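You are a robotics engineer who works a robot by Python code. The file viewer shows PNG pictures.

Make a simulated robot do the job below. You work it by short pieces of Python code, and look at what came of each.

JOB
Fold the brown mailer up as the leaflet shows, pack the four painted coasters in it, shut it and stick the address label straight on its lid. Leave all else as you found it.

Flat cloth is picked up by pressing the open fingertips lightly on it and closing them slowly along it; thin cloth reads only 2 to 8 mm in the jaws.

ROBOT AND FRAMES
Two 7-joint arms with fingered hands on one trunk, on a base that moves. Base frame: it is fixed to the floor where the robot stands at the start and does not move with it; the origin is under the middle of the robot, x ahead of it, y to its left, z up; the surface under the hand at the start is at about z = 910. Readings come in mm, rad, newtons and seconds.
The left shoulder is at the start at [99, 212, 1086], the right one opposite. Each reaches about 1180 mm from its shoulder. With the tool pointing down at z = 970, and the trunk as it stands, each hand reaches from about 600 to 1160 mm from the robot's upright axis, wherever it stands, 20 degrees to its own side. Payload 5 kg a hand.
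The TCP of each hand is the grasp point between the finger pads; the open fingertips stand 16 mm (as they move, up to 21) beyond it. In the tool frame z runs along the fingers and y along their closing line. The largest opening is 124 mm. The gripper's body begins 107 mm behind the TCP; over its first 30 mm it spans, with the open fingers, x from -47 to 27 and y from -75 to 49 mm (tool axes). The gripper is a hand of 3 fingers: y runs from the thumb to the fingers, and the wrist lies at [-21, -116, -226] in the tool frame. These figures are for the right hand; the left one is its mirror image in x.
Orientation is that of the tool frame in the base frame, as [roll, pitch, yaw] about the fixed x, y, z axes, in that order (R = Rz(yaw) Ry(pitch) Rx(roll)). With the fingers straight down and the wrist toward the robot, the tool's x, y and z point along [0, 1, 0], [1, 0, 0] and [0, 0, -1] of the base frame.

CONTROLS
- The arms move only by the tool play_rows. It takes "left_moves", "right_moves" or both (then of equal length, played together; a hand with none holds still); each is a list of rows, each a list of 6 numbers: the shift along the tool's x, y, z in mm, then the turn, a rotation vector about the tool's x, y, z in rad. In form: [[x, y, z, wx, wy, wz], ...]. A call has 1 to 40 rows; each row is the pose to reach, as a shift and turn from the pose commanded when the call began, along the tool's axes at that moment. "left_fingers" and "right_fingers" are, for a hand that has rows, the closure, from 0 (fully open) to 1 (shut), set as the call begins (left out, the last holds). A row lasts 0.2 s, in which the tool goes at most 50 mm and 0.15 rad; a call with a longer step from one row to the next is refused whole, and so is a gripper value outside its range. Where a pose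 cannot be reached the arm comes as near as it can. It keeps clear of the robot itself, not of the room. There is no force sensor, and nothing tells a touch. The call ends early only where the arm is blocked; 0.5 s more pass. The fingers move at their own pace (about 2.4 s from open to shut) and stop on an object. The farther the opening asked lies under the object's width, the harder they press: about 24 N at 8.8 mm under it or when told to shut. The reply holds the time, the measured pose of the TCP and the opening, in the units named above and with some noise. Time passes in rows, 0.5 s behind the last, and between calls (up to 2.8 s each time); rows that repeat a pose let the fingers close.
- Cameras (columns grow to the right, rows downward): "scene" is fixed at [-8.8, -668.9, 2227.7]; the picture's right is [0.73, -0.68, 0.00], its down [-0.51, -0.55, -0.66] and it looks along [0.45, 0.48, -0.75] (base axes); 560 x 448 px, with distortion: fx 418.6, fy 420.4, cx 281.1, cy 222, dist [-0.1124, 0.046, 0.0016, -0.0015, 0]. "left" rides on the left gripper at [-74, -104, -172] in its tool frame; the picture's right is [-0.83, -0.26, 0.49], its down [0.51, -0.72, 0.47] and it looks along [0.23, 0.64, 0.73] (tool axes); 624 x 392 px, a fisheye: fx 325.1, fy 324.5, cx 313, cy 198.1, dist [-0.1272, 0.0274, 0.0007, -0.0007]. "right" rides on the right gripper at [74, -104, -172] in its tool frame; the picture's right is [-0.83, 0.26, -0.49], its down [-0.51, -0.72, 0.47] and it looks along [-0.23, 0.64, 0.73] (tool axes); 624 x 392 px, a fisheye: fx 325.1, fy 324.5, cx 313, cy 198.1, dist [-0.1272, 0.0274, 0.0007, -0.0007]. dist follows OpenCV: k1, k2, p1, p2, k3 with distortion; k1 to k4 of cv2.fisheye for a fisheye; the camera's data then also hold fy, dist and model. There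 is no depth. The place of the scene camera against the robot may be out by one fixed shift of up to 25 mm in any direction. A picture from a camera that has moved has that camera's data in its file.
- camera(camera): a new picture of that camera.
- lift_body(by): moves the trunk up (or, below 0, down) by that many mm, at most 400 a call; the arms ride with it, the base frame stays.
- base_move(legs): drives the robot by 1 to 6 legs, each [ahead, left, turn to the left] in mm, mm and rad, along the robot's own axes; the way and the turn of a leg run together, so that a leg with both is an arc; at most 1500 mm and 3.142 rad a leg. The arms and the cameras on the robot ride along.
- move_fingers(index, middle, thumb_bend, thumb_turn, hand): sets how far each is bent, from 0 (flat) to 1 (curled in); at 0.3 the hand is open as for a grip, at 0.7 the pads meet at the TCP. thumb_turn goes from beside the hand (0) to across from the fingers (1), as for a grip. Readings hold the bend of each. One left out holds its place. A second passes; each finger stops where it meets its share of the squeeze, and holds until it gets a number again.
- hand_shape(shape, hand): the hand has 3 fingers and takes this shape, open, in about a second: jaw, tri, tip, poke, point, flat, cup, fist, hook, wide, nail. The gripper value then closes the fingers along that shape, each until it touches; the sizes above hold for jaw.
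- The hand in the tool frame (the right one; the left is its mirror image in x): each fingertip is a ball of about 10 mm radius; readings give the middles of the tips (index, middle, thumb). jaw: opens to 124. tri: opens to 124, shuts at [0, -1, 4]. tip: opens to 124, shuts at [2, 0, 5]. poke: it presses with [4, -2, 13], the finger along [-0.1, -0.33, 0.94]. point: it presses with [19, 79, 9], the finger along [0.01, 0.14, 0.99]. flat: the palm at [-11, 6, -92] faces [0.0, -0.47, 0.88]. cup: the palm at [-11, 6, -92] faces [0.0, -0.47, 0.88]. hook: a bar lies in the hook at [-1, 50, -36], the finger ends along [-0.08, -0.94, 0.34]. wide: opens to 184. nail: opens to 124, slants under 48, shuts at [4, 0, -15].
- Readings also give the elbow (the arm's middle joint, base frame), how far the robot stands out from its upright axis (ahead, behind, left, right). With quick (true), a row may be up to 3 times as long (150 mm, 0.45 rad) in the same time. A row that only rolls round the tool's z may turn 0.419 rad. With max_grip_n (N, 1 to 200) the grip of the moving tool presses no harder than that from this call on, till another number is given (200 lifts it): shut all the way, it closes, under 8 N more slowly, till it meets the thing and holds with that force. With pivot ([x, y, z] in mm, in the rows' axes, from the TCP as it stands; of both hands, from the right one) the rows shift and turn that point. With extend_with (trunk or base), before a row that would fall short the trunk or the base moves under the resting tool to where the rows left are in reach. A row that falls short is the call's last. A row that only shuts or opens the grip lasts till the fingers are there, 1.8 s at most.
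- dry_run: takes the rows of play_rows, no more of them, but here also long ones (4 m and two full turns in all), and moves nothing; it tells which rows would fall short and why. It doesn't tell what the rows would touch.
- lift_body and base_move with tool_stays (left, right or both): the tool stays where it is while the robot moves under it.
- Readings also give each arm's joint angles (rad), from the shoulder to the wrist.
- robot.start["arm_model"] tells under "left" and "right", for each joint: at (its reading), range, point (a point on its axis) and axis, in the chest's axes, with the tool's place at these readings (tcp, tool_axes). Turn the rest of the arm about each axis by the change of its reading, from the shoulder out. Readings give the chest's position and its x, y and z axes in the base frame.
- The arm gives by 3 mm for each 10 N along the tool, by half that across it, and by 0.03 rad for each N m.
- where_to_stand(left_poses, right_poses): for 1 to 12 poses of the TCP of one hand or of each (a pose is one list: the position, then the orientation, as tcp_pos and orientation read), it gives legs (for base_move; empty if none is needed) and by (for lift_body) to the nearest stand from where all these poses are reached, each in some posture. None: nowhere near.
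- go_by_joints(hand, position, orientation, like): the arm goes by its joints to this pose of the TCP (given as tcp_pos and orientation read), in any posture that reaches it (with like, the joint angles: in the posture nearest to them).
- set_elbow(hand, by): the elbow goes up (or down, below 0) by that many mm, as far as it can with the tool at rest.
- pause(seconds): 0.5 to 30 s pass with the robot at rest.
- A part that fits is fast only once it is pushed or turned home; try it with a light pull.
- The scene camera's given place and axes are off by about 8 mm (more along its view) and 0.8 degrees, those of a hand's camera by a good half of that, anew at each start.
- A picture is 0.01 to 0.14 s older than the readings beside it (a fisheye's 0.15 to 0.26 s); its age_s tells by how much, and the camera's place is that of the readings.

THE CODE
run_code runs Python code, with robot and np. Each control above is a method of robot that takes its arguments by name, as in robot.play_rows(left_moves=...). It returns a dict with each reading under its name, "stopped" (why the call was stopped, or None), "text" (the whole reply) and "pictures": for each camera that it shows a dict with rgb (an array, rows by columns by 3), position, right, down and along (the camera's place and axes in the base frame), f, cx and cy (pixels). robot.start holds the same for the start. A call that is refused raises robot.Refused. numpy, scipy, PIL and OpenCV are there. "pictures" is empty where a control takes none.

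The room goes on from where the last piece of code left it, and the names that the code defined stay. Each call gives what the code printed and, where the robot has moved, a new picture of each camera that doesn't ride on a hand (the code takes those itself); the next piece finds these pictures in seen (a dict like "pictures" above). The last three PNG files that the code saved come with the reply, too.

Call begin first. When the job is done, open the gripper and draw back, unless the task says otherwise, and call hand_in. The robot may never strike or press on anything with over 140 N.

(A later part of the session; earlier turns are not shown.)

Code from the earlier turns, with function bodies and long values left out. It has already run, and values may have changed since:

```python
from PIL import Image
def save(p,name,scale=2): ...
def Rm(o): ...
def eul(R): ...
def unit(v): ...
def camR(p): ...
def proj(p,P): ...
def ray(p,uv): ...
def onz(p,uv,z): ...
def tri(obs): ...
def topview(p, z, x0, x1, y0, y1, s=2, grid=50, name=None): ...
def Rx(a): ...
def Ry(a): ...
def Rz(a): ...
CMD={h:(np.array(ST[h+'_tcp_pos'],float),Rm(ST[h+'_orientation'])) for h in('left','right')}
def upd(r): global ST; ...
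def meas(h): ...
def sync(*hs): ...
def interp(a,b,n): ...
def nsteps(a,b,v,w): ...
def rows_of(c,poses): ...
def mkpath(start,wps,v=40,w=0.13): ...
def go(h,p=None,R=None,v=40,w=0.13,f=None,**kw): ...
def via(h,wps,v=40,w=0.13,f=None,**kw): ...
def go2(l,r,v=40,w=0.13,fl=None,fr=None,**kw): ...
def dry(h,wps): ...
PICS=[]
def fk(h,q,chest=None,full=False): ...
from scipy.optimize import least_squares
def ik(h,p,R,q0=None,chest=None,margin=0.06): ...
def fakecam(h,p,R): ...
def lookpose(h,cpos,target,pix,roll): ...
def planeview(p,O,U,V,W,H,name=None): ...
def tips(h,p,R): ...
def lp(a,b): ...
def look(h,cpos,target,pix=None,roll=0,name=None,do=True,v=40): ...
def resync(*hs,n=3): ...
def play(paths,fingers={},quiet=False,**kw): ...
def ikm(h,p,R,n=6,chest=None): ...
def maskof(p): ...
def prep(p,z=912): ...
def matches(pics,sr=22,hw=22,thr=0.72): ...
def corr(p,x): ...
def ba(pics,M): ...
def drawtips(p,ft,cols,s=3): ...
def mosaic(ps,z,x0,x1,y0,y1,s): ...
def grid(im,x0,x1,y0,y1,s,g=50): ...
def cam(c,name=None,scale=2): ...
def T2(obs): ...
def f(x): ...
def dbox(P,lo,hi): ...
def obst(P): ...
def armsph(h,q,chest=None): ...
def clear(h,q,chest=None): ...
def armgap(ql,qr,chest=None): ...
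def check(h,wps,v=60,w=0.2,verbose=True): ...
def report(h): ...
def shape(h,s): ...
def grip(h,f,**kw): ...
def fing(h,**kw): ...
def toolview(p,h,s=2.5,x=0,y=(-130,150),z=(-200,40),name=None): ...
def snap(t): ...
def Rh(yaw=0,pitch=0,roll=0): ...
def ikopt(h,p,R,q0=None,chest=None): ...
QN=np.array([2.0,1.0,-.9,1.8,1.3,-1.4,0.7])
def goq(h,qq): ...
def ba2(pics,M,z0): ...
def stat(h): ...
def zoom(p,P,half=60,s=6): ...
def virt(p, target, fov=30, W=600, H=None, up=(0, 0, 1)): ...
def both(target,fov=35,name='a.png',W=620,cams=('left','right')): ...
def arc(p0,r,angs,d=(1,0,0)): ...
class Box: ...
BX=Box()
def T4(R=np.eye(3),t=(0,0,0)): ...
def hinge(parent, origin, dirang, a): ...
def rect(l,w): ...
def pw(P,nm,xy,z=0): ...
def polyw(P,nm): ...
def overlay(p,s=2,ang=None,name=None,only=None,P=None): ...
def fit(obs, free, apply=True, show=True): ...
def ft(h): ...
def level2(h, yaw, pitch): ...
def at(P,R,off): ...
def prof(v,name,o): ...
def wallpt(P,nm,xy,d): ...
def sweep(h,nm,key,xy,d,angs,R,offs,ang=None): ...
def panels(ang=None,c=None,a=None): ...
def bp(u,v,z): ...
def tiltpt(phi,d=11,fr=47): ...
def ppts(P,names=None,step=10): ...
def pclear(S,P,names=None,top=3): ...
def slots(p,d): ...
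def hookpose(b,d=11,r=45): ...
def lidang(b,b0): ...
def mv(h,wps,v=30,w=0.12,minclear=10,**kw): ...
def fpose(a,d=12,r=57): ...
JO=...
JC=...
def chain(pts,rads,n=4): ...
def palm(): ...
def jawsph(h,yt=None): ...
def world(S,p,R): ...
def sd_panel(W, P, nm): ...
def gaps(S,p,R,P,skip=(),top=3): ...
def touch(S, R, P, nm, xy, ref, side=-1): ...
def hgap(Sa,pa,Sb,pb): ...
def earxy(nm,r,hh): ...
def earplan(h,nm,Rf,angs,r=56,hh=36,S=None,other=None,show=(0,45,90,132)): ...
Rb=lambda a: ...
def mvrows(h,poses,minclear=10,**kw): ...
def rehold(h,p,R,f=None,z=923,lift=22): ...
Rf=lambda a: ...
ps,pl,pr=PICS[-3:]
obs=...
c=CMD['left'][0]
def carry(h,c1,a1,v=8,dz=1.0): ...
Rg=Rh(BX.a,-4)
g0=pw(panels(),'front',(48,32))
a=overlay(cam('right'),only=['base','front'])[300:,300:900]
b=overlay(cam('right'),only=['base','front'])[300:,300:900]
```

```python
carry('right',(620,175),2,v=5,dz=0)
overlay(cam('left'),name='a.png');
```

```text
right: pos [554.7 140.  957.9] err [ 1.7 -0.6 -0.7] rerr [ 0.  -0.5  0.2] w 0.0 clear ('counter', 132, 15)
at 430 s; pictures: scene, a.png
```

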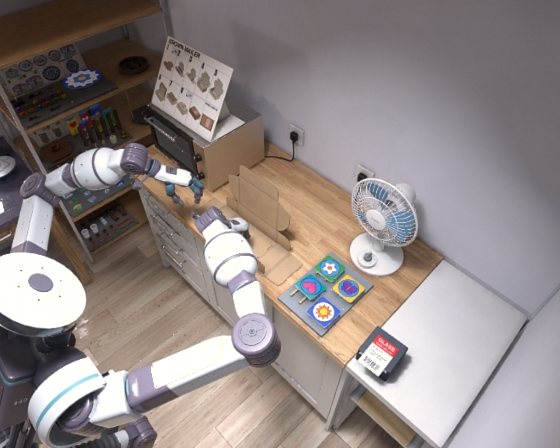

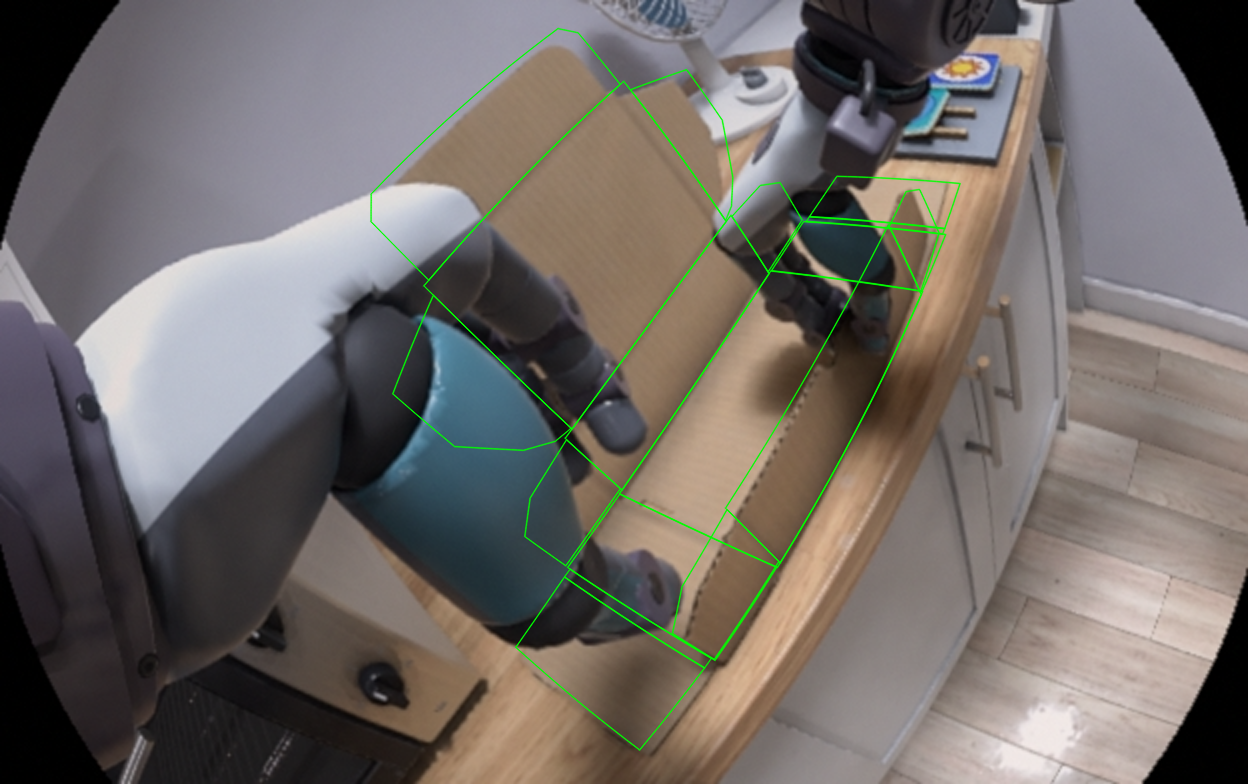

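```python
grip('right',0.6); mv('right',[(CMD['right'][0]+[0,0,70],None),((520,-10,1080),Rh(10,0,25))],v=20)
print(Rh(0,0,25)[:,2])
shape('right','wide'); WT={}
for f in (0,0.1,0.2,0.3,0.4,0.5,0.6,0.7,0.8,0.9):
    grip('right',f); upd(robot.pause(seconds=0.5)); WT[f]=ft('right').copy()
grip('right',0)
overlay(cam('left'),name='a.png'); overlay(cam('right'),name='b.png');
```

```text
right grip 0.6 [0.54, 0.54, 0.55, 1.0] [[8.8, 34.0, 4.9], [-16.4, 33.7, 5.3], [0.1, -36.1, 4.1]] 47.9
right: pos [ 520.2  -12.2 1079.4] err [ 0.2 -2.2 -0.6] rerr [-0.2 -0.  -0.1] w 47.9 clear ('coasters', 208, 15)
[ 0.     0.423 -0.906]
right wide [0.15, 0.19, 0.0, 1.0] [[8.7, 100.6, -18.0], [-16.2, 97.1, -14.8], [-1.0, -101.7, -17.0]] 175.6 
right grip 0 [0.15, 0.16, 0.0, 1.0] [[8.7, 101.1, -19.1], [-15.6, 101.9, -17.4], [-0.5, -102.7, -18.8]] 183.7
right grip 0.1 [0.21, 0.21, 0.0, 1.0] [[9.5, 91.3, -9.9], [-14.6, 92.3, -9.3], [-0.2, -93.8, -11.3]] 166.1
right grip 0.2 [0.26, 0.25, 0.0, 1.0] [[9.5, 82.0, -3.2], [-16.0, 82.8, -2.1], [0.5, -84.1, -6.1]] 147.2
right grip 0.3 [0.29, 0.29, 0.38, 0.97] [[8.3, 73.4, 3.0], [-14.7, 74.0, 4.7], [1.3, -75.3, 1.5]] 130.2
right grip 0.4 [0.34, 0.34, 0.34, 0.98] [[7.6, 65.2, 4.6], [-15.0, 65.7, 4.6], [0.3, -67.0, 4.4]] 110.8
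right grip 0.5 [0.4, 0.41, 0.39, 0.99] [[9.5, 55.9, 4.9], [-15.6, 56.6, 4.0], [0.3, -57.1, 4.3]] 94.5
right grip 0.6 [0.47, 0.47, 0.47, 0.99] [[7.9, 45.8, 4.9], [-15.4, 45.9, 4.9], [0.3, -49.3, 2.8]] 73.1
right grip 0.7 [0.52, 0.52, 0.52, 1.0] [[9.3, 37.2, 5.4], [-14.3, 36.7, 4.8], [-0.5, -38.5, 4.7]] 54.9
right grip 0.8 [0.59, 0.58, 0.57, 1.0] [[7.9, 27.3, 5.4], [-14.8, 27.5, 4.8], [0.2, -28.7, 3.1]] 37.5
right grip 0.9 [0.65, 0.64, 0.64, 1.0] [[8.1, 18.5, 5.5], [-16.4, 19.0, 4.8], [-0.2, -19.2, 2.8]] 18.2
right grip 0 [0.15, 0.16, 0.0, 1.0] [[8.7, 100.5, -18.6], [-16.2, 102.1, -18.2], [-0.1, -103.3, -19.4]] 183.8
at 457 s; pictures: scene, a.png, b.png
```

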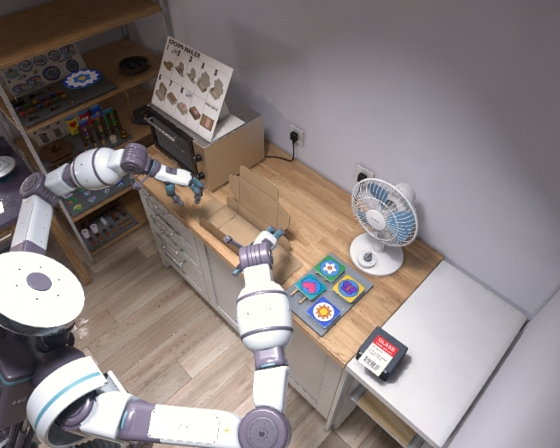

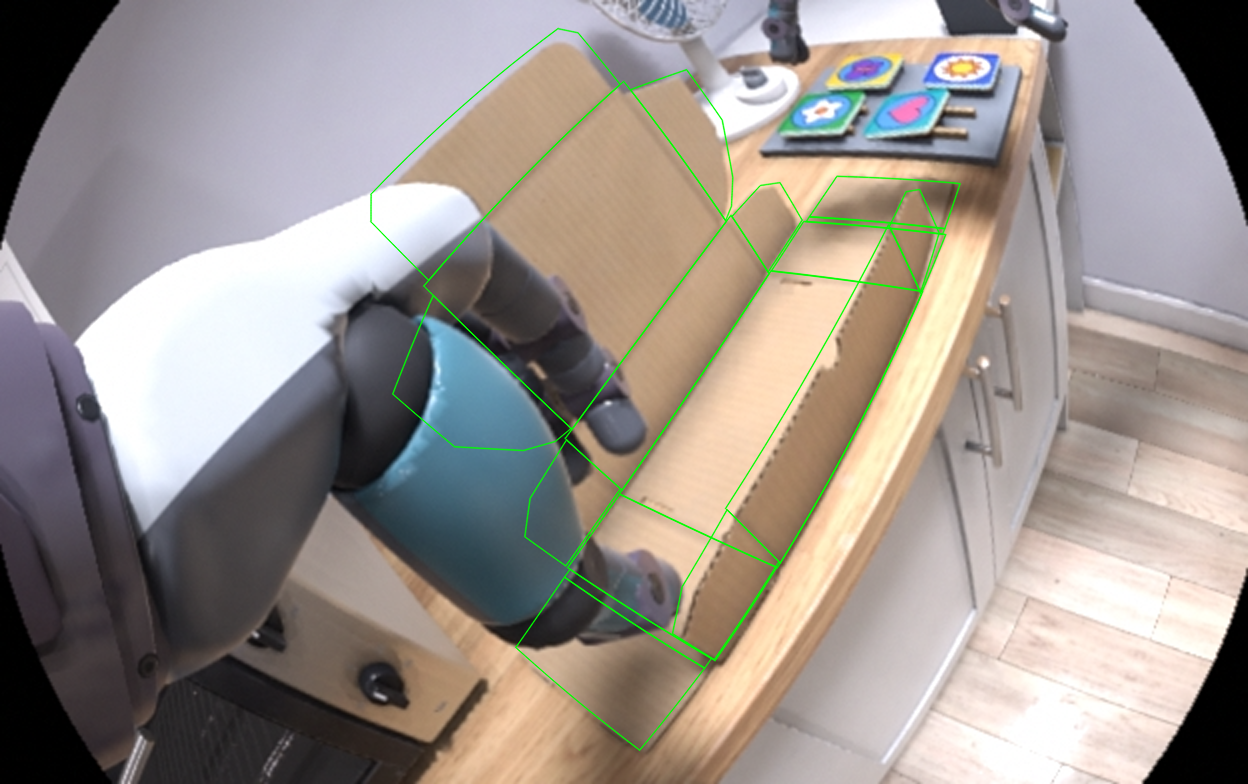

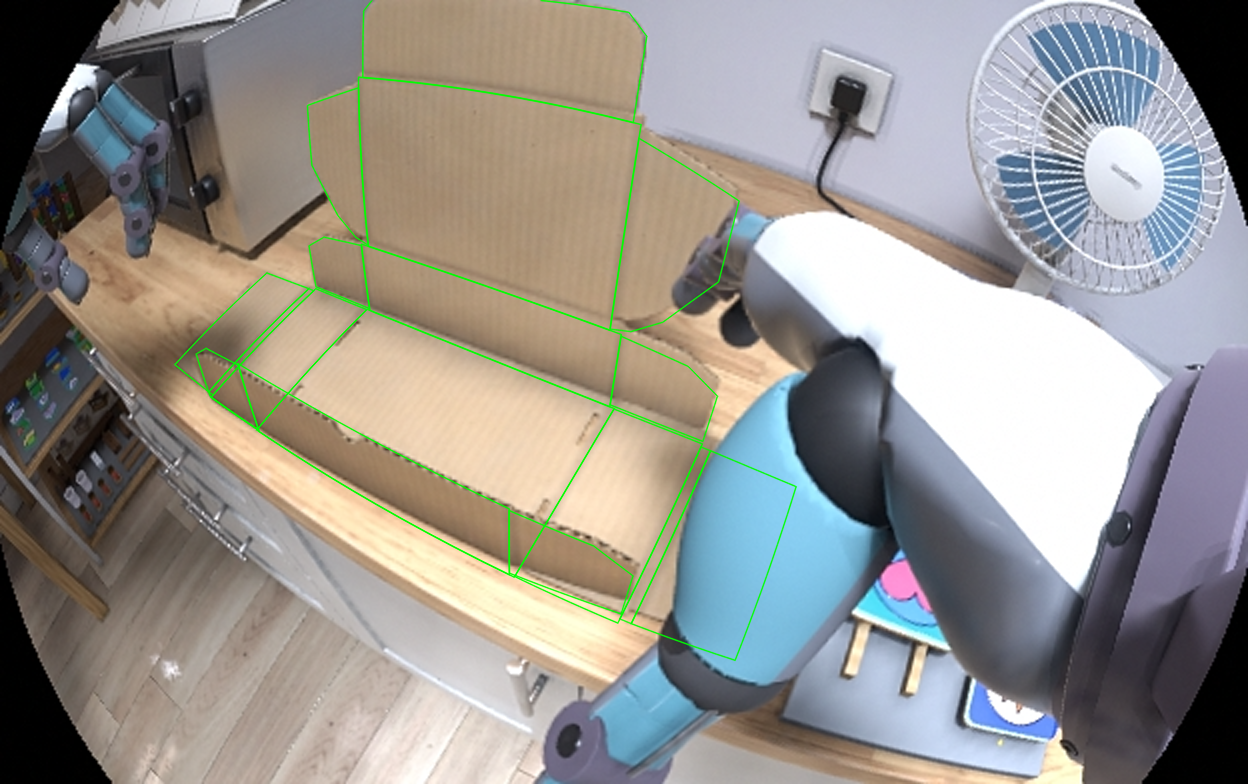

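```python
pl,pr=PICS[-2:]
BX.c=np.array([620.5,176.5]); BX.a=2; BX.ang.update(front=94,back=85.5)
JW={'i':[(9,45,-98),(9,77,-53),(9,93,-30),(9,101,-19)],'m':[(-15,50,-100),(-15,80,-55),(-15,95,-30),(-16,102,-18)],'t':[(0,-35,-125),(0,-70,-75),(0,-93,-37),(0,-103,-19)]}
def ysph(h,y):
    S=[]
    for k,nm in enumerate('imt'):
        o,c,w=[np.array(J[nm],float) for J in(JO,JC,JW)]; yy=(y if nm!='t' else -y-1.5)
        if abs(yy)<=abs(o[3][1]): pts=c+(o-c)*(yy-c[3][1])/(o[3][1]-c[3][1])
        else:
            t=(yy-o[3][1])/(w[3][1]-o[3][1]); pts=o+(w-o)*t; pts[2:,2]+=5*4*t*(1-t)*0.5
        S+=chain(pts,[12,12,11.5,10.5] if nm!='t' else [20,15,12,10.5])
    S=np.array(S+palm()+[np.r_[74,-104,-172,24],np.r_[-18,-100,-205,48]])
    if h=='left': S[:,0]*=-1
    return S
def wide_y(f): return 101-91.5*f
def twoears(h,th,roll,r=53,z=36):
    s=1 if h=='left' else -1; k='L' if h=='left' else 'R'; R=Rh(BX.a,0,-s*roll); P=panels({'eF'+k:th,'eB'+k:th})
    def pose(x):
        S=ysph(h,x[2]); tipz=(R@S[38,:3])[2]; return S,bp(x[0],x[1],BX.z+z-tipz)
    def f(x):
        S,p=pose(x); W=world(S,p,R); L=[]
        for nm,idx in(('eF'+k,38),('eB'+k,12)):
            T=P[nm][0]; l=(W[idx,:3]-T[:3,3])@T[:3,:3]; L.append(l)
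        # tips 12 mm outside the outer faces, at about radius r
        return [L[0][2]+12,L[1][2]+12,0.5*((L[0][0]+L[1][0])/2-r)]
    t=np.radians(th); x0=[0,s*(112+r*np.cos(t)+12*np.sin(t)),max(12,74-r*np.sin(t)+12*np.cos(t))]
    x=least_squares(f,x0,bounds=([-40,-400,9],[40,400,101])).x; S,p=pose(x)
    return p,R,(101-x[2])/91.5,S,P,np.round(f(x),1)
for th in (0,15,30,45,60,75,90,105,120,132):
    p,R,f,S,P,res=twoears('right',th,35); q,e=ikopt('right',p,R,q0=QN); print(th,p.round(),round(f,2),res,round(e),clear('right',q),gaps(S,p,R,P,top=5))
```

```text
0 [630.  11. 942.] 0.17 [-0.  0. -0.] 0 ('coasters', 64, 15) [(-8, 'eBR', 7), (-6, 'eFR', 34), (17, 'sR', 25), (19, 'rR', 25), (20, 'iR', 25)]
15 [631.   5. 948.] 0.32 [ 0. -0. -0.] 0 ('coasters', 67, 15) [(-2, 'eBR', 7), (-1, 'eFR', 35), (12, 'sR', 25), (13, 'rR', 25), (14, 'iR', 25)]
30 [632.   7. 949.] 0.48 [0. 0. 0.] 0 ('coasters', 69, 15) [(0, 'eBR', 12), (0, 'eFR', 38), (13, 'rR', 25), (13, 'sR', 25), (15, 'iR', 25)]
45 [634.  13. 949.] 0.62 [-0.  0. -0.] 0 ('coasters', 71, 15) [(0, 'eBR', 12), (0, 'eFR', 38), (13, 'sR', 25), (15, 'rR', 25), (18, 'iR', 25)]
60 [637.  22. 949.] 0.74 [-0. -0. -0.] 0 ('coasters', 76, 15) [(0, 'eBR', 12), (0, 'eFR', 38), (13, 'sR', 25), (19, 'rR', 25), (24, 'iR', 25)]
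75 [646.  34. 949.] 0.83 [ 0. -0.  0.] 0 ('coasters', 82, 15) [(0, 'eBR', 12), (0, 'eFR', 38), (13, 'sR', 25), (20, 'dustR', 1), (25, 'back', 9)]
90 [665.  48. 949.] 0.88 [-4.5  4.5 -0.1] 0 ('coasters', 79, 9) [(-4, 'eBR', 12), (1, 'dustR', 3), (5, 'back', 9), (13, 'eFR', 38), (13, 'sR', 25)]
105 [611.  60. 949.] 0.9 [ 0. -0. -0.] 0 ('counter', 94, 15) [(0, 'eBR', 12), (0, 'eFR', 38), (13, 'sR', 25), (15, 'base', 25), (19, 'front', 33)]
120 [620.  75. 949.] 0.87 [ 0.  0. -0.] 0 ('counter', 94, 15) [(0, 'eBR', 12), (0, 'eFR', 38), (13, 'base', 25), (14, 'sR', 25), (19, 'front', 32)]
132 [622.  85. 949.] 0.82 [ 0.  0. -0.] 0 ('counter', 94, 15) [(0, 'eBR', 12), (0, 'eFR', 38), (13, 'base', 25), (17, 'front', 31), (17, 'sR', 25)]
at 457 s; pictures: none, as the robot has not moved
```

```python
def earpose(h,th,roll=35,r=53,z=36,du=2.5):
    s=1 if h=='left' else -1; t=np.radians(th)
    y=74-r*np.sin(t)+12*np.cos(t)+(8*max(0,1-th/25)); v=112+r*np.cos(t)+12*np.sin(t)
    R=Rh(BX.a+s*min(9,np.degrees(3.7/y)*min(1,th/45)),0,-s*roll); S=ysph(h,y); mid=(S[38,:3]+S[12,:3])/2
    return bp(du,s*v,BX.z+z+2)-R@mid,R,(101-y)/91.5,S
def earrun(h,ths,**kw):
    for th in ths:
        p,R,f,S=earpose(h,th,**kw); c=CMD[h]; n=max(2,nsteps(c,(p,R),5,0.05))
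        if not play({h:interp(c,(p,R),n)},{h:f},quiet=True): raise RuntimeError('stopped')
    print(report(h))
for th in (0,10,45,90,132):
    p,R,f,S=earpose('right',th); print(th,p.round(),round(f,2),gaps(S,p,R,panels({'eFR':th,'eBR':th}),top=4))
RL=Rh(BX.a-70,1)
mv('left',[(bp(-10,60,1040),RL),(bp(8,40,1000),RL),(bp(8,40,940),RL)],v=20,f=0.6); go('left',bp(8,40,921),v=3,quiet=True); print(stat('left'))
p,R,f,S=earpose('right',0)
mv('right',[(p+[0,-70,75],R),(p+[0,-35,20],R)],f=0.02,v=20); mv('right',[(p,R)],v=8)
overlay(cam('right'),name='b.png',only=['eFR','eBR','base']);
```

```text
0 [629.  15. 937.] 0.08 [(-4, 'eBR', 7), (0, 'eFR', 34), (22, 'sR', 25), (24, 'rR', 25)]
10 [630.   8. 944.] 0.21 [(-2, 'eBR', 7), (2, 'eFR', 34), (15, 'sR', 25), (16, 'rR', 25)]
45 [629.  13. 949.] 0.61 [(0, 'eBR', 12), (1, 'eFR', 38), (13, 'sR', 25), (14, 'rR', 25)]
90 [627.  47. 949.] 0.87 [(-1, 'eBR', 12), (1, 'eFR', 38), (14, 'sR', 25), (26, 'base', 25)]
132 [626.  86. 949.] 0.81 [(-1, 'eBR', 12), (0, 'eFR', 38), (14, 'base', 25), (16, 'sR', 25)]
left: pos [626.4 217.3 942.2] err [-0.7  0.5  2.2] rerr [0.1 0.2 0.2] w 46.3 clear ('oven', 90, 9)
cmd [627.1 216.8 921. ] err [-0.9 -1.8  8. ] tips [[630.7, 179.0, 924.8], [654.6, 187.5, 925.3], [613.9, 248.8, 925.9]] ft [[-9.3, 35.0, 4.5], [16.0, 36.1, 4.0], [1.3, -36.0, 2.8]] rerr [0.5 0.2 0.1]
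right: pos [631.  -23.7 954.4] err [ 1.6 -3.6 -2.2] rerr [-0.2 -0.  -0.2] w 179.6 clear ('coasters', 67, 15)
right: pos [630.3  13.6 936.6] err [ 0.9 -1.3 -0. ] rerr [-0.2 -0.  -0.2] w 179.6 clear ('coasters', 60, 15)
at 468 s; pictures: scene, b.png
```

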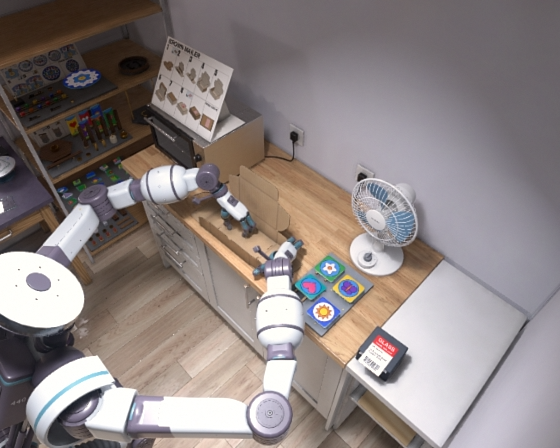

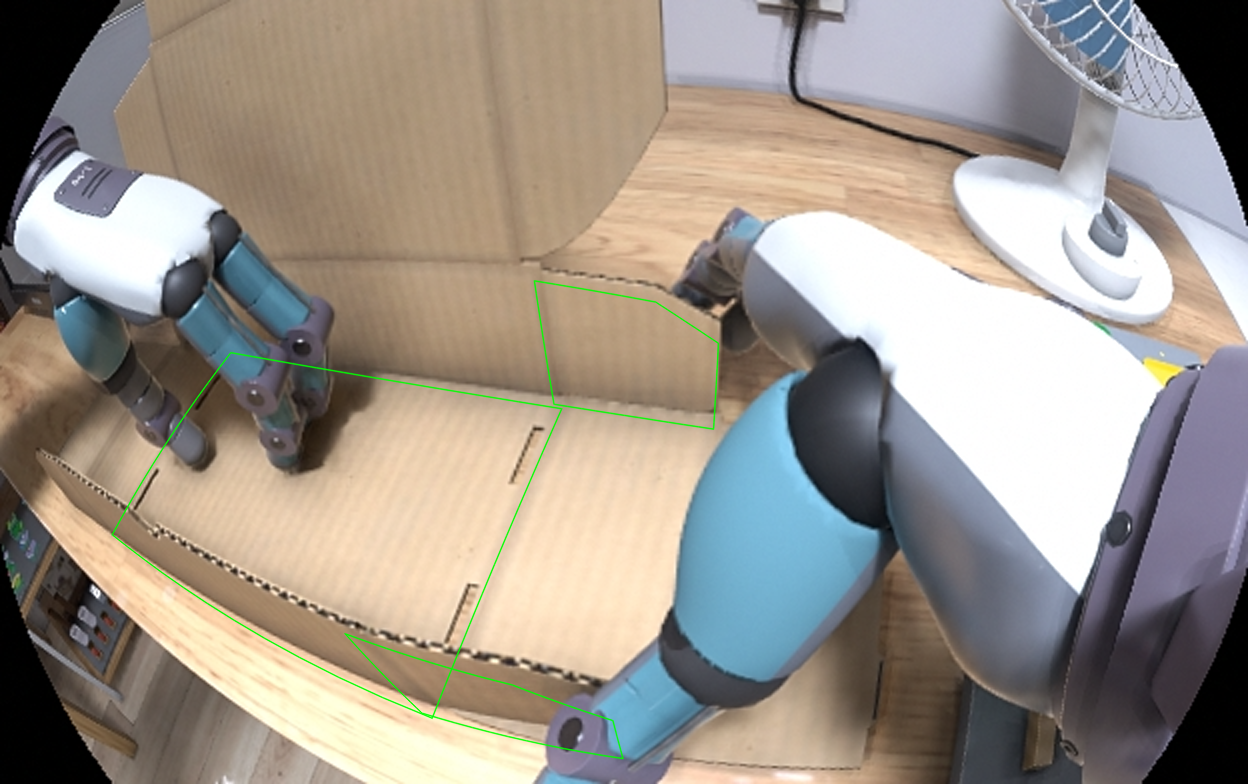

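```python
earrun('right',[5,10,15,20,28,36,44,52,60],du=5)
overlay(cam('right'),name='b.png',only=['eFR','eBR','base'],ang={'eFR':60,'eBR':60}); overlay(cam('left'),name='a.png',only=['eFR','eBR','base'],ang={'eFR':60,'eBR':60});
```

```text
right: pos [633.4  19.9 948.2] err [ 2.4 -2.4 -0.9] rerr [ 0.2 -0.2  0.2] w 44.6 clear ('coasters', 75, 15)
at 477 s; pictures: scene, b.png, a.png
```

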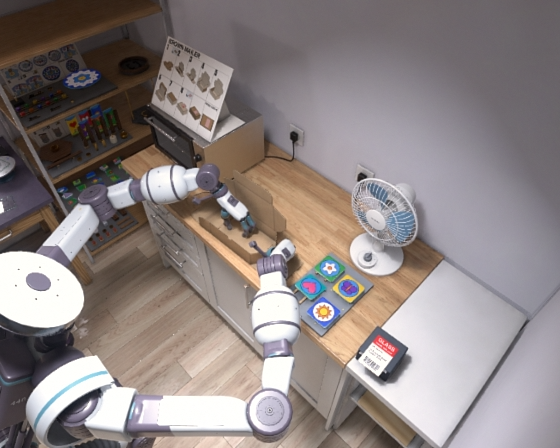

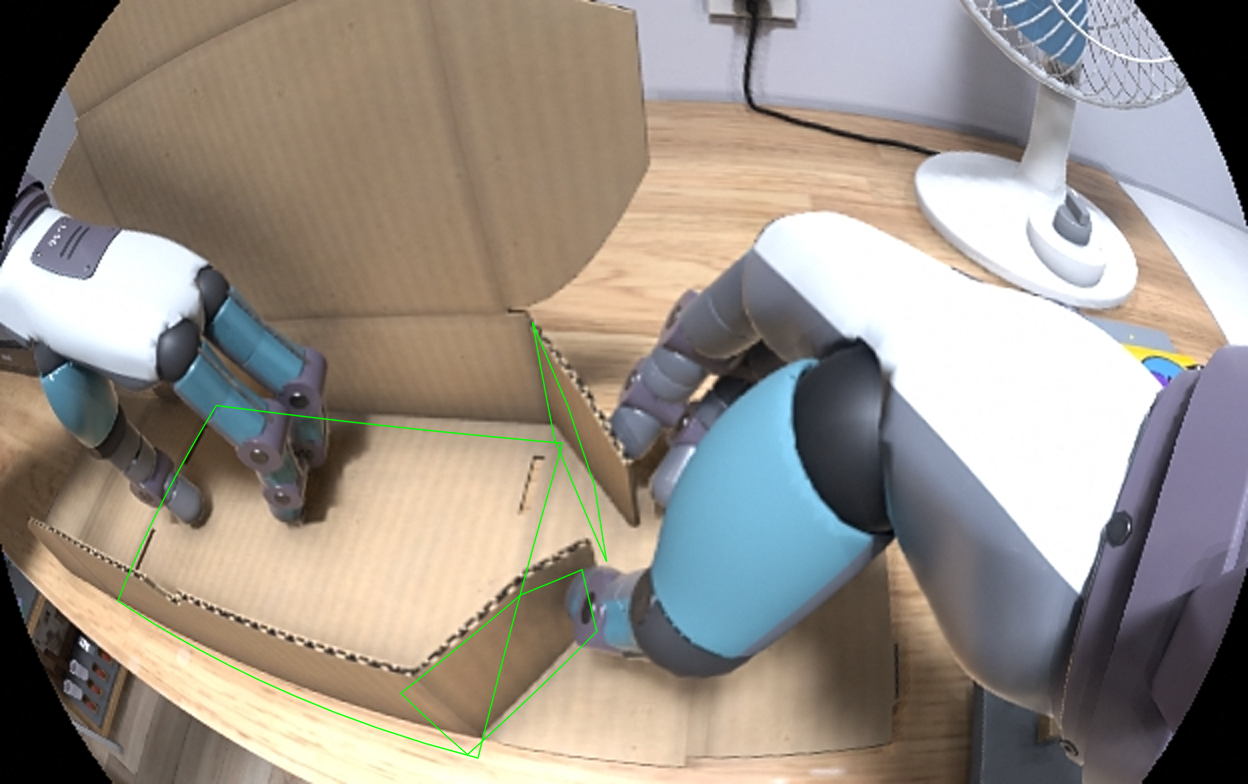

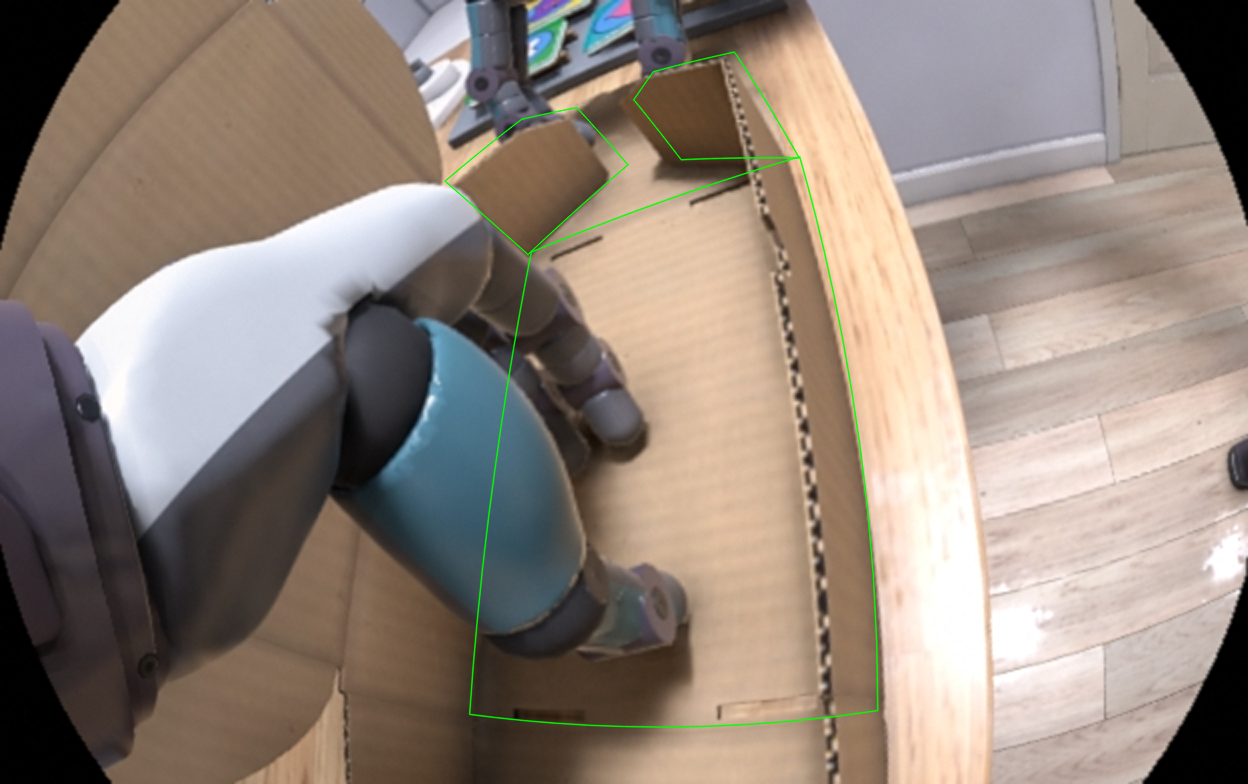

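```python
earrun('right',[64,72,80,88,96,102],du=2,r=52)
g={'eFR':102,'eBR':102}
a=overlay(cam('right'),only=['eFR','eBR'],ang=g); b=overlay(cam('left'),only=['eFR','eBR'],ang=g); Image.fromarray(np.hstack([a[280:,250:850],b[:504,350:950]])).save('a.png')
```

```text
right: pos [629.9  56.3 949.9] err [ 3.4 -1.7  0.7] rerr [-0.3 -0.1 -0.2] w 24.8 clear ('counter', 95, 15)
at 483 s; pictures: scene, a.png
```

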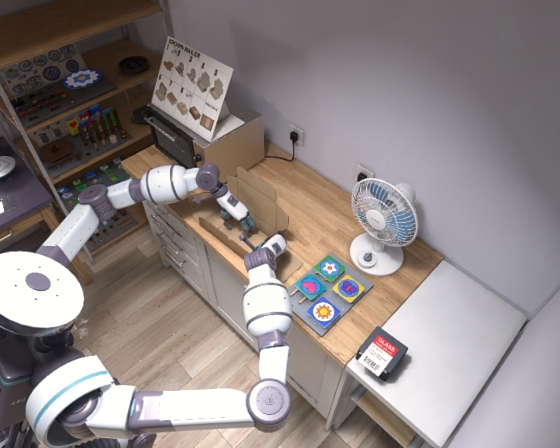

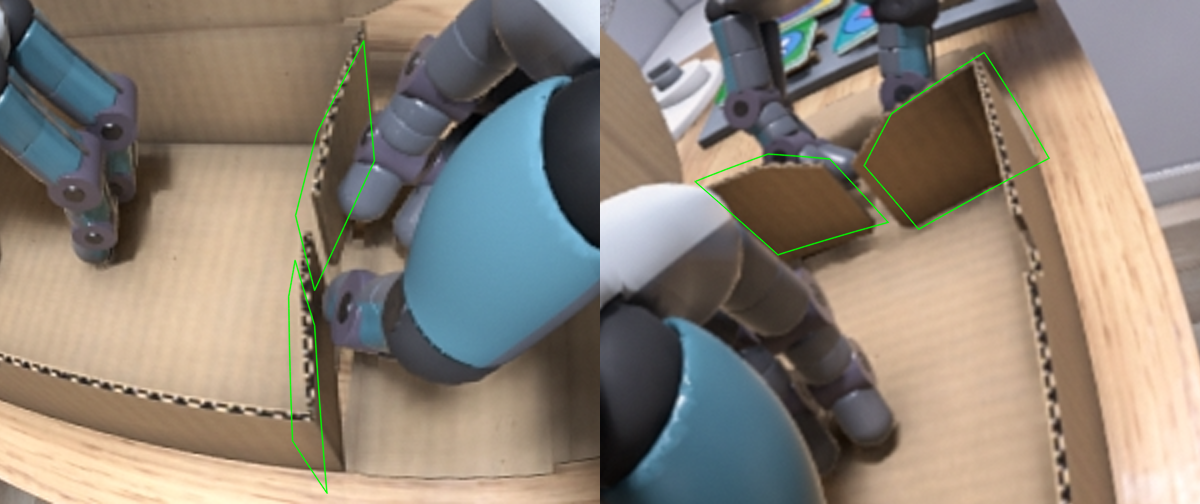

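```python
earrun('right',[110,118,126,132,138,138],du=3,r=52)
g={'eFR':138,'eBR':138}; a=overlay(cam('left'),only=['eFR','eBR'],ang=g)
earrun('right',[125,110,95,80],du=3,r=52); mv('right',[(CMD['right'][0]+[0,-25,5],None)],v=10,quiet=True); upd(robot.pause(seconds=2))
g={'eFR':90,'eBR':90}; b=overlay(cam('left'),only=['eFR','eBR'],ang=g); c=overlay(cam('right'),only=['eFR','eBR','base'],ang=g); Image.fromarray(np.hstack([a[:504,400:900],b[:504,400:900],c[280:,200:700]])).save('a.png')
```

```text
right: pos [627.5  89.1 948.8] err [ 0.9 -0.5 -0.3] rerr [ 0.2  0.1 -0.2] w 40.1 clear ('counter', 95, 15)
right: pos [627.7  36.5 950.5] err [-0.5 -1.7  1.3] rerr [-0.1 -0.   0.1] w 31.4 clear ('coasters', 88, 15)
at 496 s; pictures: scene, a.png
```

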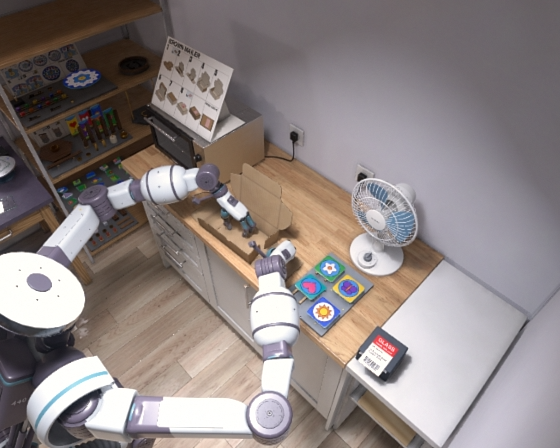

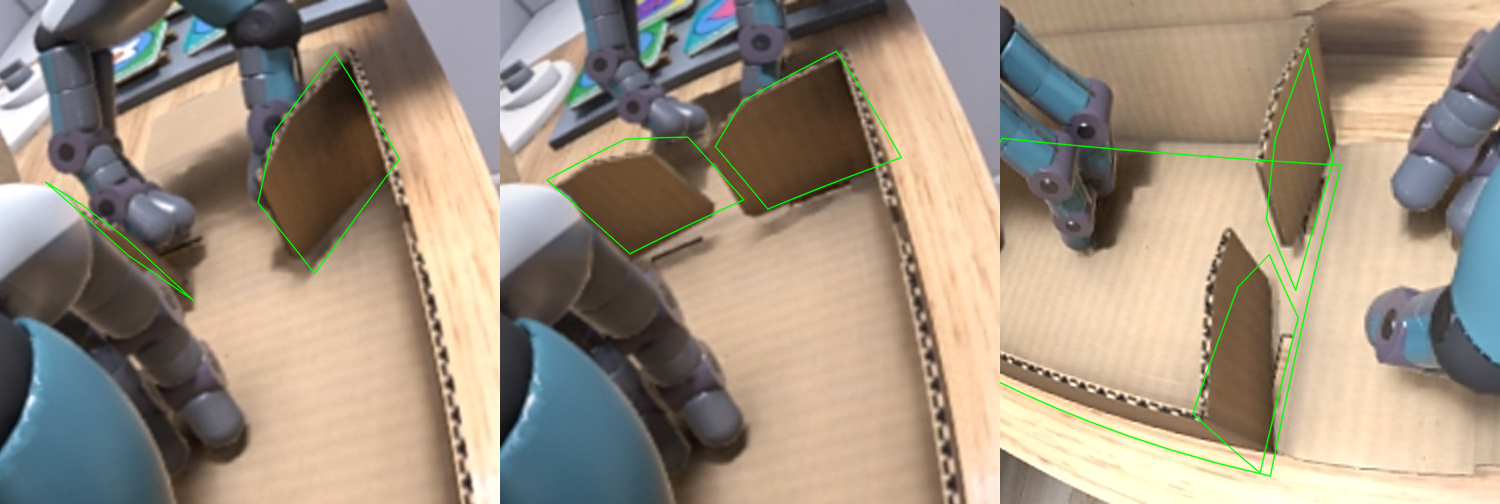

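```python
BX.ang.update(eFR=99,eBR=102)
mv('right',[(CMD['right'][0]+[-10,-10,70],None),((560,30,1080),Rh(35,5,5))],v=20,quiet=True)
c=CMD['left'][0]; go('left',c+[0,0,20],v=5,quiet=True); mv('left',[(c+[-10,5,100],None),((540,340,1080),Rh(-10,0,-20))],v=20,quiet=True)
shape('right','jaw'); grip('right',0.6); shape('left','wide')
overlay(cam('left'),name='a.png'); overlay(cam('right'),name='b.png');
```

```text
right jaw [0.31, 0.31, 0.34, 0.98] [[7.9, 69.7, 2.8], [-16.1, 70.4, 4.6], [0.2, -72.2, 1.8]] 114.7 
right grip 0.6 [0.54, 0.54, 0.54, 1.0] [[8.2, 34.2, 4.8], [-15.5, 34.9, 5.0], [0.6, -35.2, 2.7]] 49.9
left wide [0.15, 0.17, 0.0, 1.0] [[-8.7, 100.0, -19.3], [16.3, 101.2, -16.8], [0.7, -100.1, -15.8]] 176.3
at 508 s; pictures: scene, a.png, b.png
```

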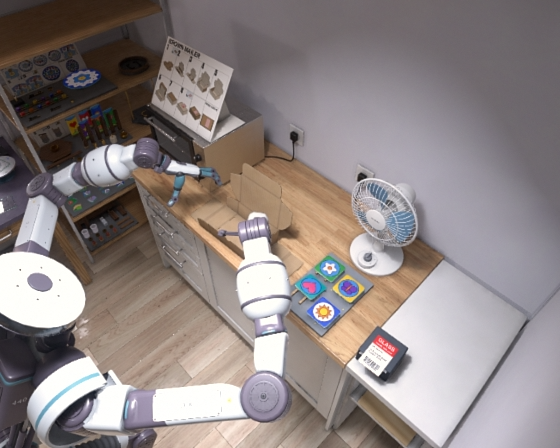

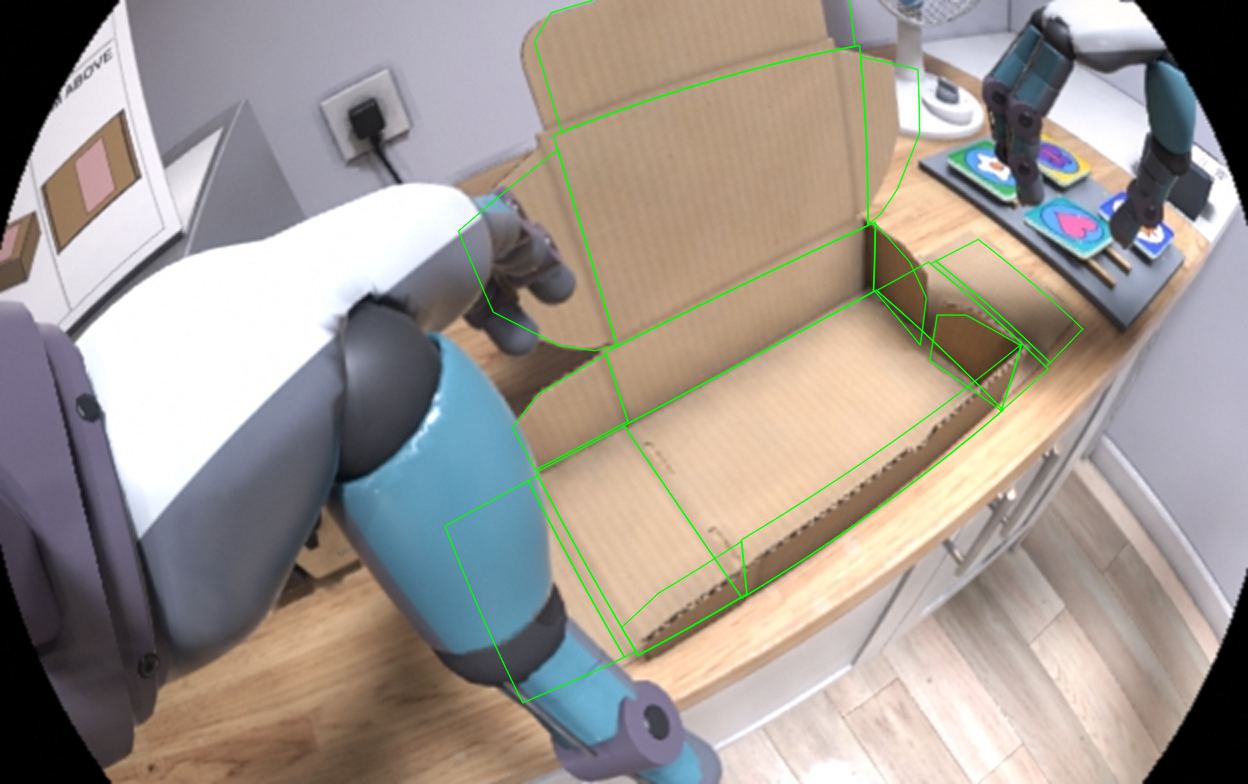

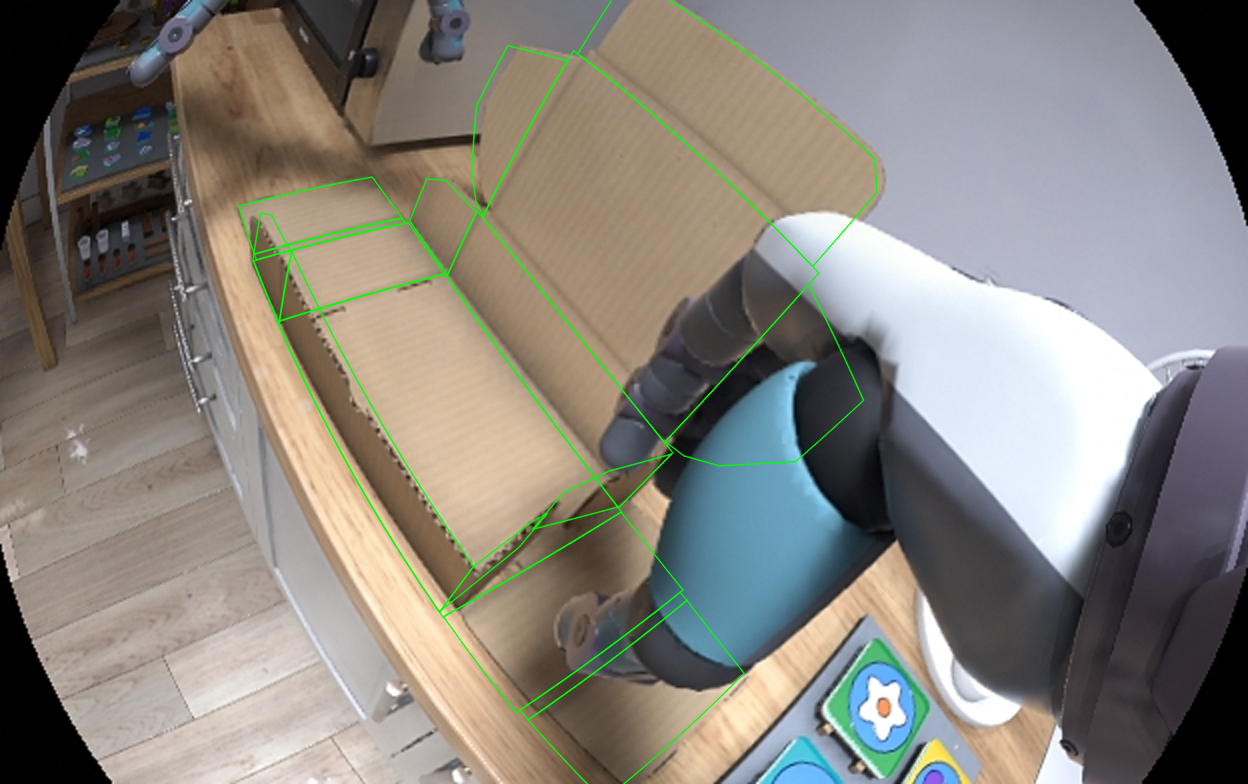

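```python
pl,pr=PICS[-2:]
obs=slots(pl,{(54,1):(648,443),(24,1):(673,473),(-24,1):(712,528)})+[(pl,'back',(67.5,112),(604,351)),(pl,'lid',(144.5,-104),(832,37)),(pl,'lid',(144.5,104),(537,133)),(pl,'front',(67.5,-112),(750,563)),(pl,'front',(67.5,-9),(914,450)),(pl,'back',(67.5,-112),(866,221)),(pl,'front',(67.5,112),(1018,354)),
 (pr,'lid',(144.5,104),(579,50)),(pr,'front',(67.5,112),(479,577)),(pr,'front',(67.5,-9),(346,375)),(pr,'dustL',(60,-117),(517,45)),(pr,'iL',(65.5,68.5),(241,208))]+slots(pr,{(54,1):(432,281),(24,1):(398,291),(-24,1):(345,309)})
d=fit(obs,['x','y','a','front','back','lid'])
SRh=jawsph('right'); RR=Rh(BX.a+68,1); print(gaps(SRh,bp(8,-25,929),RR,panels(),skip=('base',)))
mv('right',[(bp(0,-35,1030),RR),(bp(8,-25,1000),RR),(bp(8,-25,940),RR)],v=20); go('right',bp(8,-25,921),v=3,quiet=True); print(stat('right'))
p,R,f,S=earpose('left',0,du=3)
mv('left',[(p+[-15,60,75],R),(p+[0,35,20],R)],f=0.02,v=20); mv('left',[(p,R)],v=8)
overlay(cam('left'),name='a.png',only=['eFL','eBL','base']);
```

```text
{'x': 625.3, 'y': 176.8, 'a': 3.8, 'front': 83.8, 'back': 86.7, 'lid': -6.8} res [-2.5 -1.3 -3.3 -0.6 -2.4 -0.9 -1.1  1.3  0.9  0.9  0.4 -0.7  3.7 -4.9 -2.  -2.9  0.2 -1.4  4.2 -3.9  3.   0.7 -4.7 -1.9 -1.6  2.8 -1.1  0.2 -2.6 -0.  -2.1
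  0.8 -1.2  0.7 -1.7  0.3]
[(21, 'back', 17), (22, 'lid', 17), (23, 'eBR', 32)]
right: pos [637.1 150.8 938.2] err [ 2.2 -1.6 -1.8] rerr [-0.2 -0.1 -0.1] w 49.9 clear ('counter', 112, 15)
cmd [634.9 152.4 921. ] err [0.8 0.4 7. ] tips [[638.7, 187.9, 923.4], [661.4, 181.1, 923.3], [625.9, 119.2, 923.7]] ft [[8.2, 34.2, 4.8], [-15.5, 34.9, 5.0], [-1.2, -35.0, 4.1]] rerr [-0.6  0.  -0.1]
left: pos [617.5 371.7 958.1] err [-0.9 -1.8  1.5] rerr [-0.2  0.1 -0. ] w 181.9 clear ('oven', 27, 15)
left: pos [614.9 341.6 942.1] err [-3.5  3.1  5.5] rerr [-0.3  0.7 -0.9] w 182.1 clear ('oven', 50, 15)
at 518 s; pictures: scene, a.png
```

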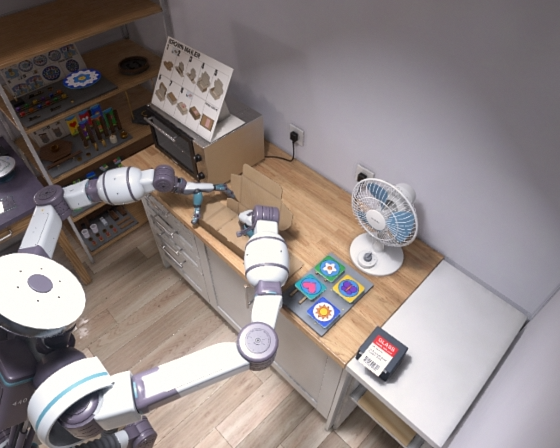

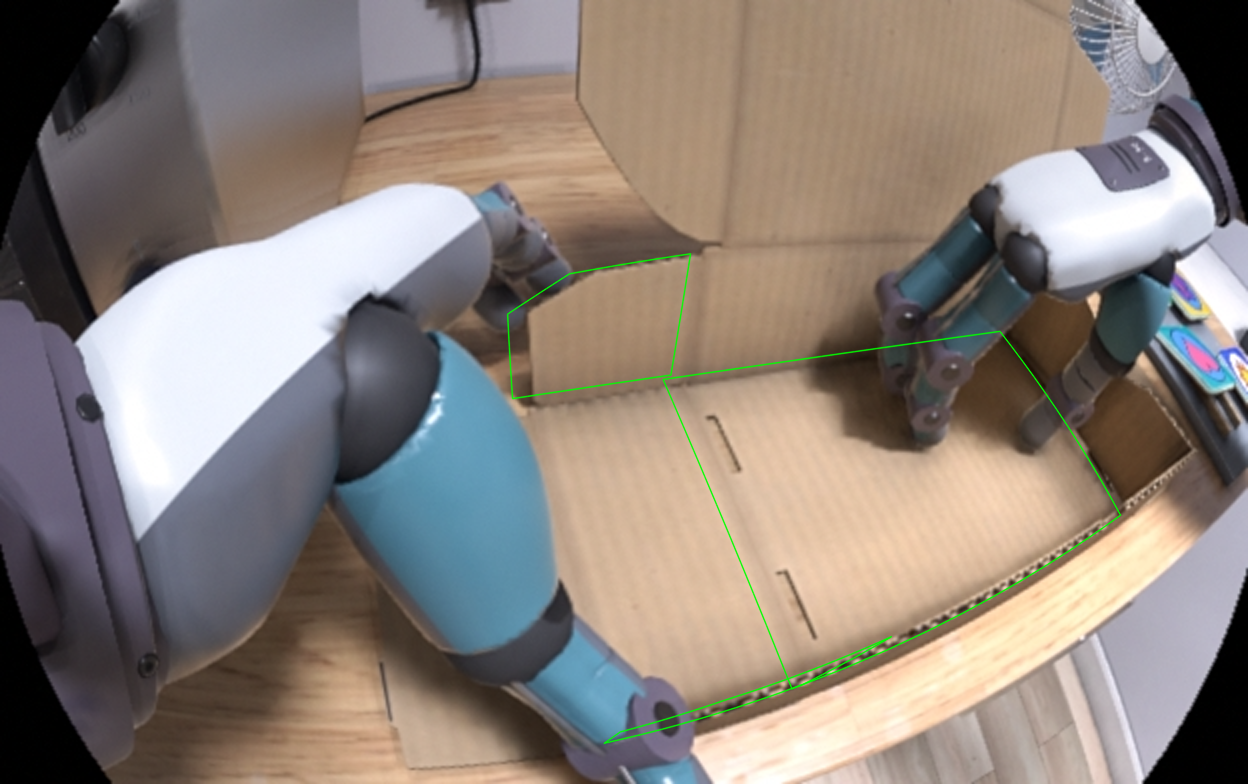

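```python
print(stat('left')); print(gaps(ysph('left',99),*meas('left'),panels(),top=4))
mv('left',[(p+[-6,25,18],R)],v=8); print(stat('left'))
overlay(cam('left'),name='a.png',only=['eFL','eBL','base','front']);
```

```text
cmd [618.4 338.5 936.6] err [-3.5  3.1  5.5] tips [[713.5, 349.8, 960.0], [712.2, 369.3, 944.5], [511.7, 348.4, 958.5]] ft [[-8.5, 98.7, -17.5], [16.4, 98.6, -16.1], [1.1, -102.9, -19.3]] rerr [-0.3  0.7 -0.9]
[(2, 'eBL', 7), (3, 'eFL', 35), (30, 'sL', 25), (32, 'iL', 25)]
left: pos [611.6 362.3 956.7] err [-0.8 -1.2  2.1] rerr [-0.2  0.  -0.1] w 180.7 clear ('oven', 39, 15)
cmd [612.4 363.5 954.6] err [-0.8 -1.2  2.1] tips [[709.9, 371.7, 975.9], [708.6, 391.2, 960.4], [510.2, 366.2, 970.8]] ft [[-8.5, 98.7, -17.5], [16.4, 98.6, -16.1], [0.4, -100.9, -17.5]] rerr [-0.2  0.  -0.1]
at 519 s; pictures: scene, a.png
```

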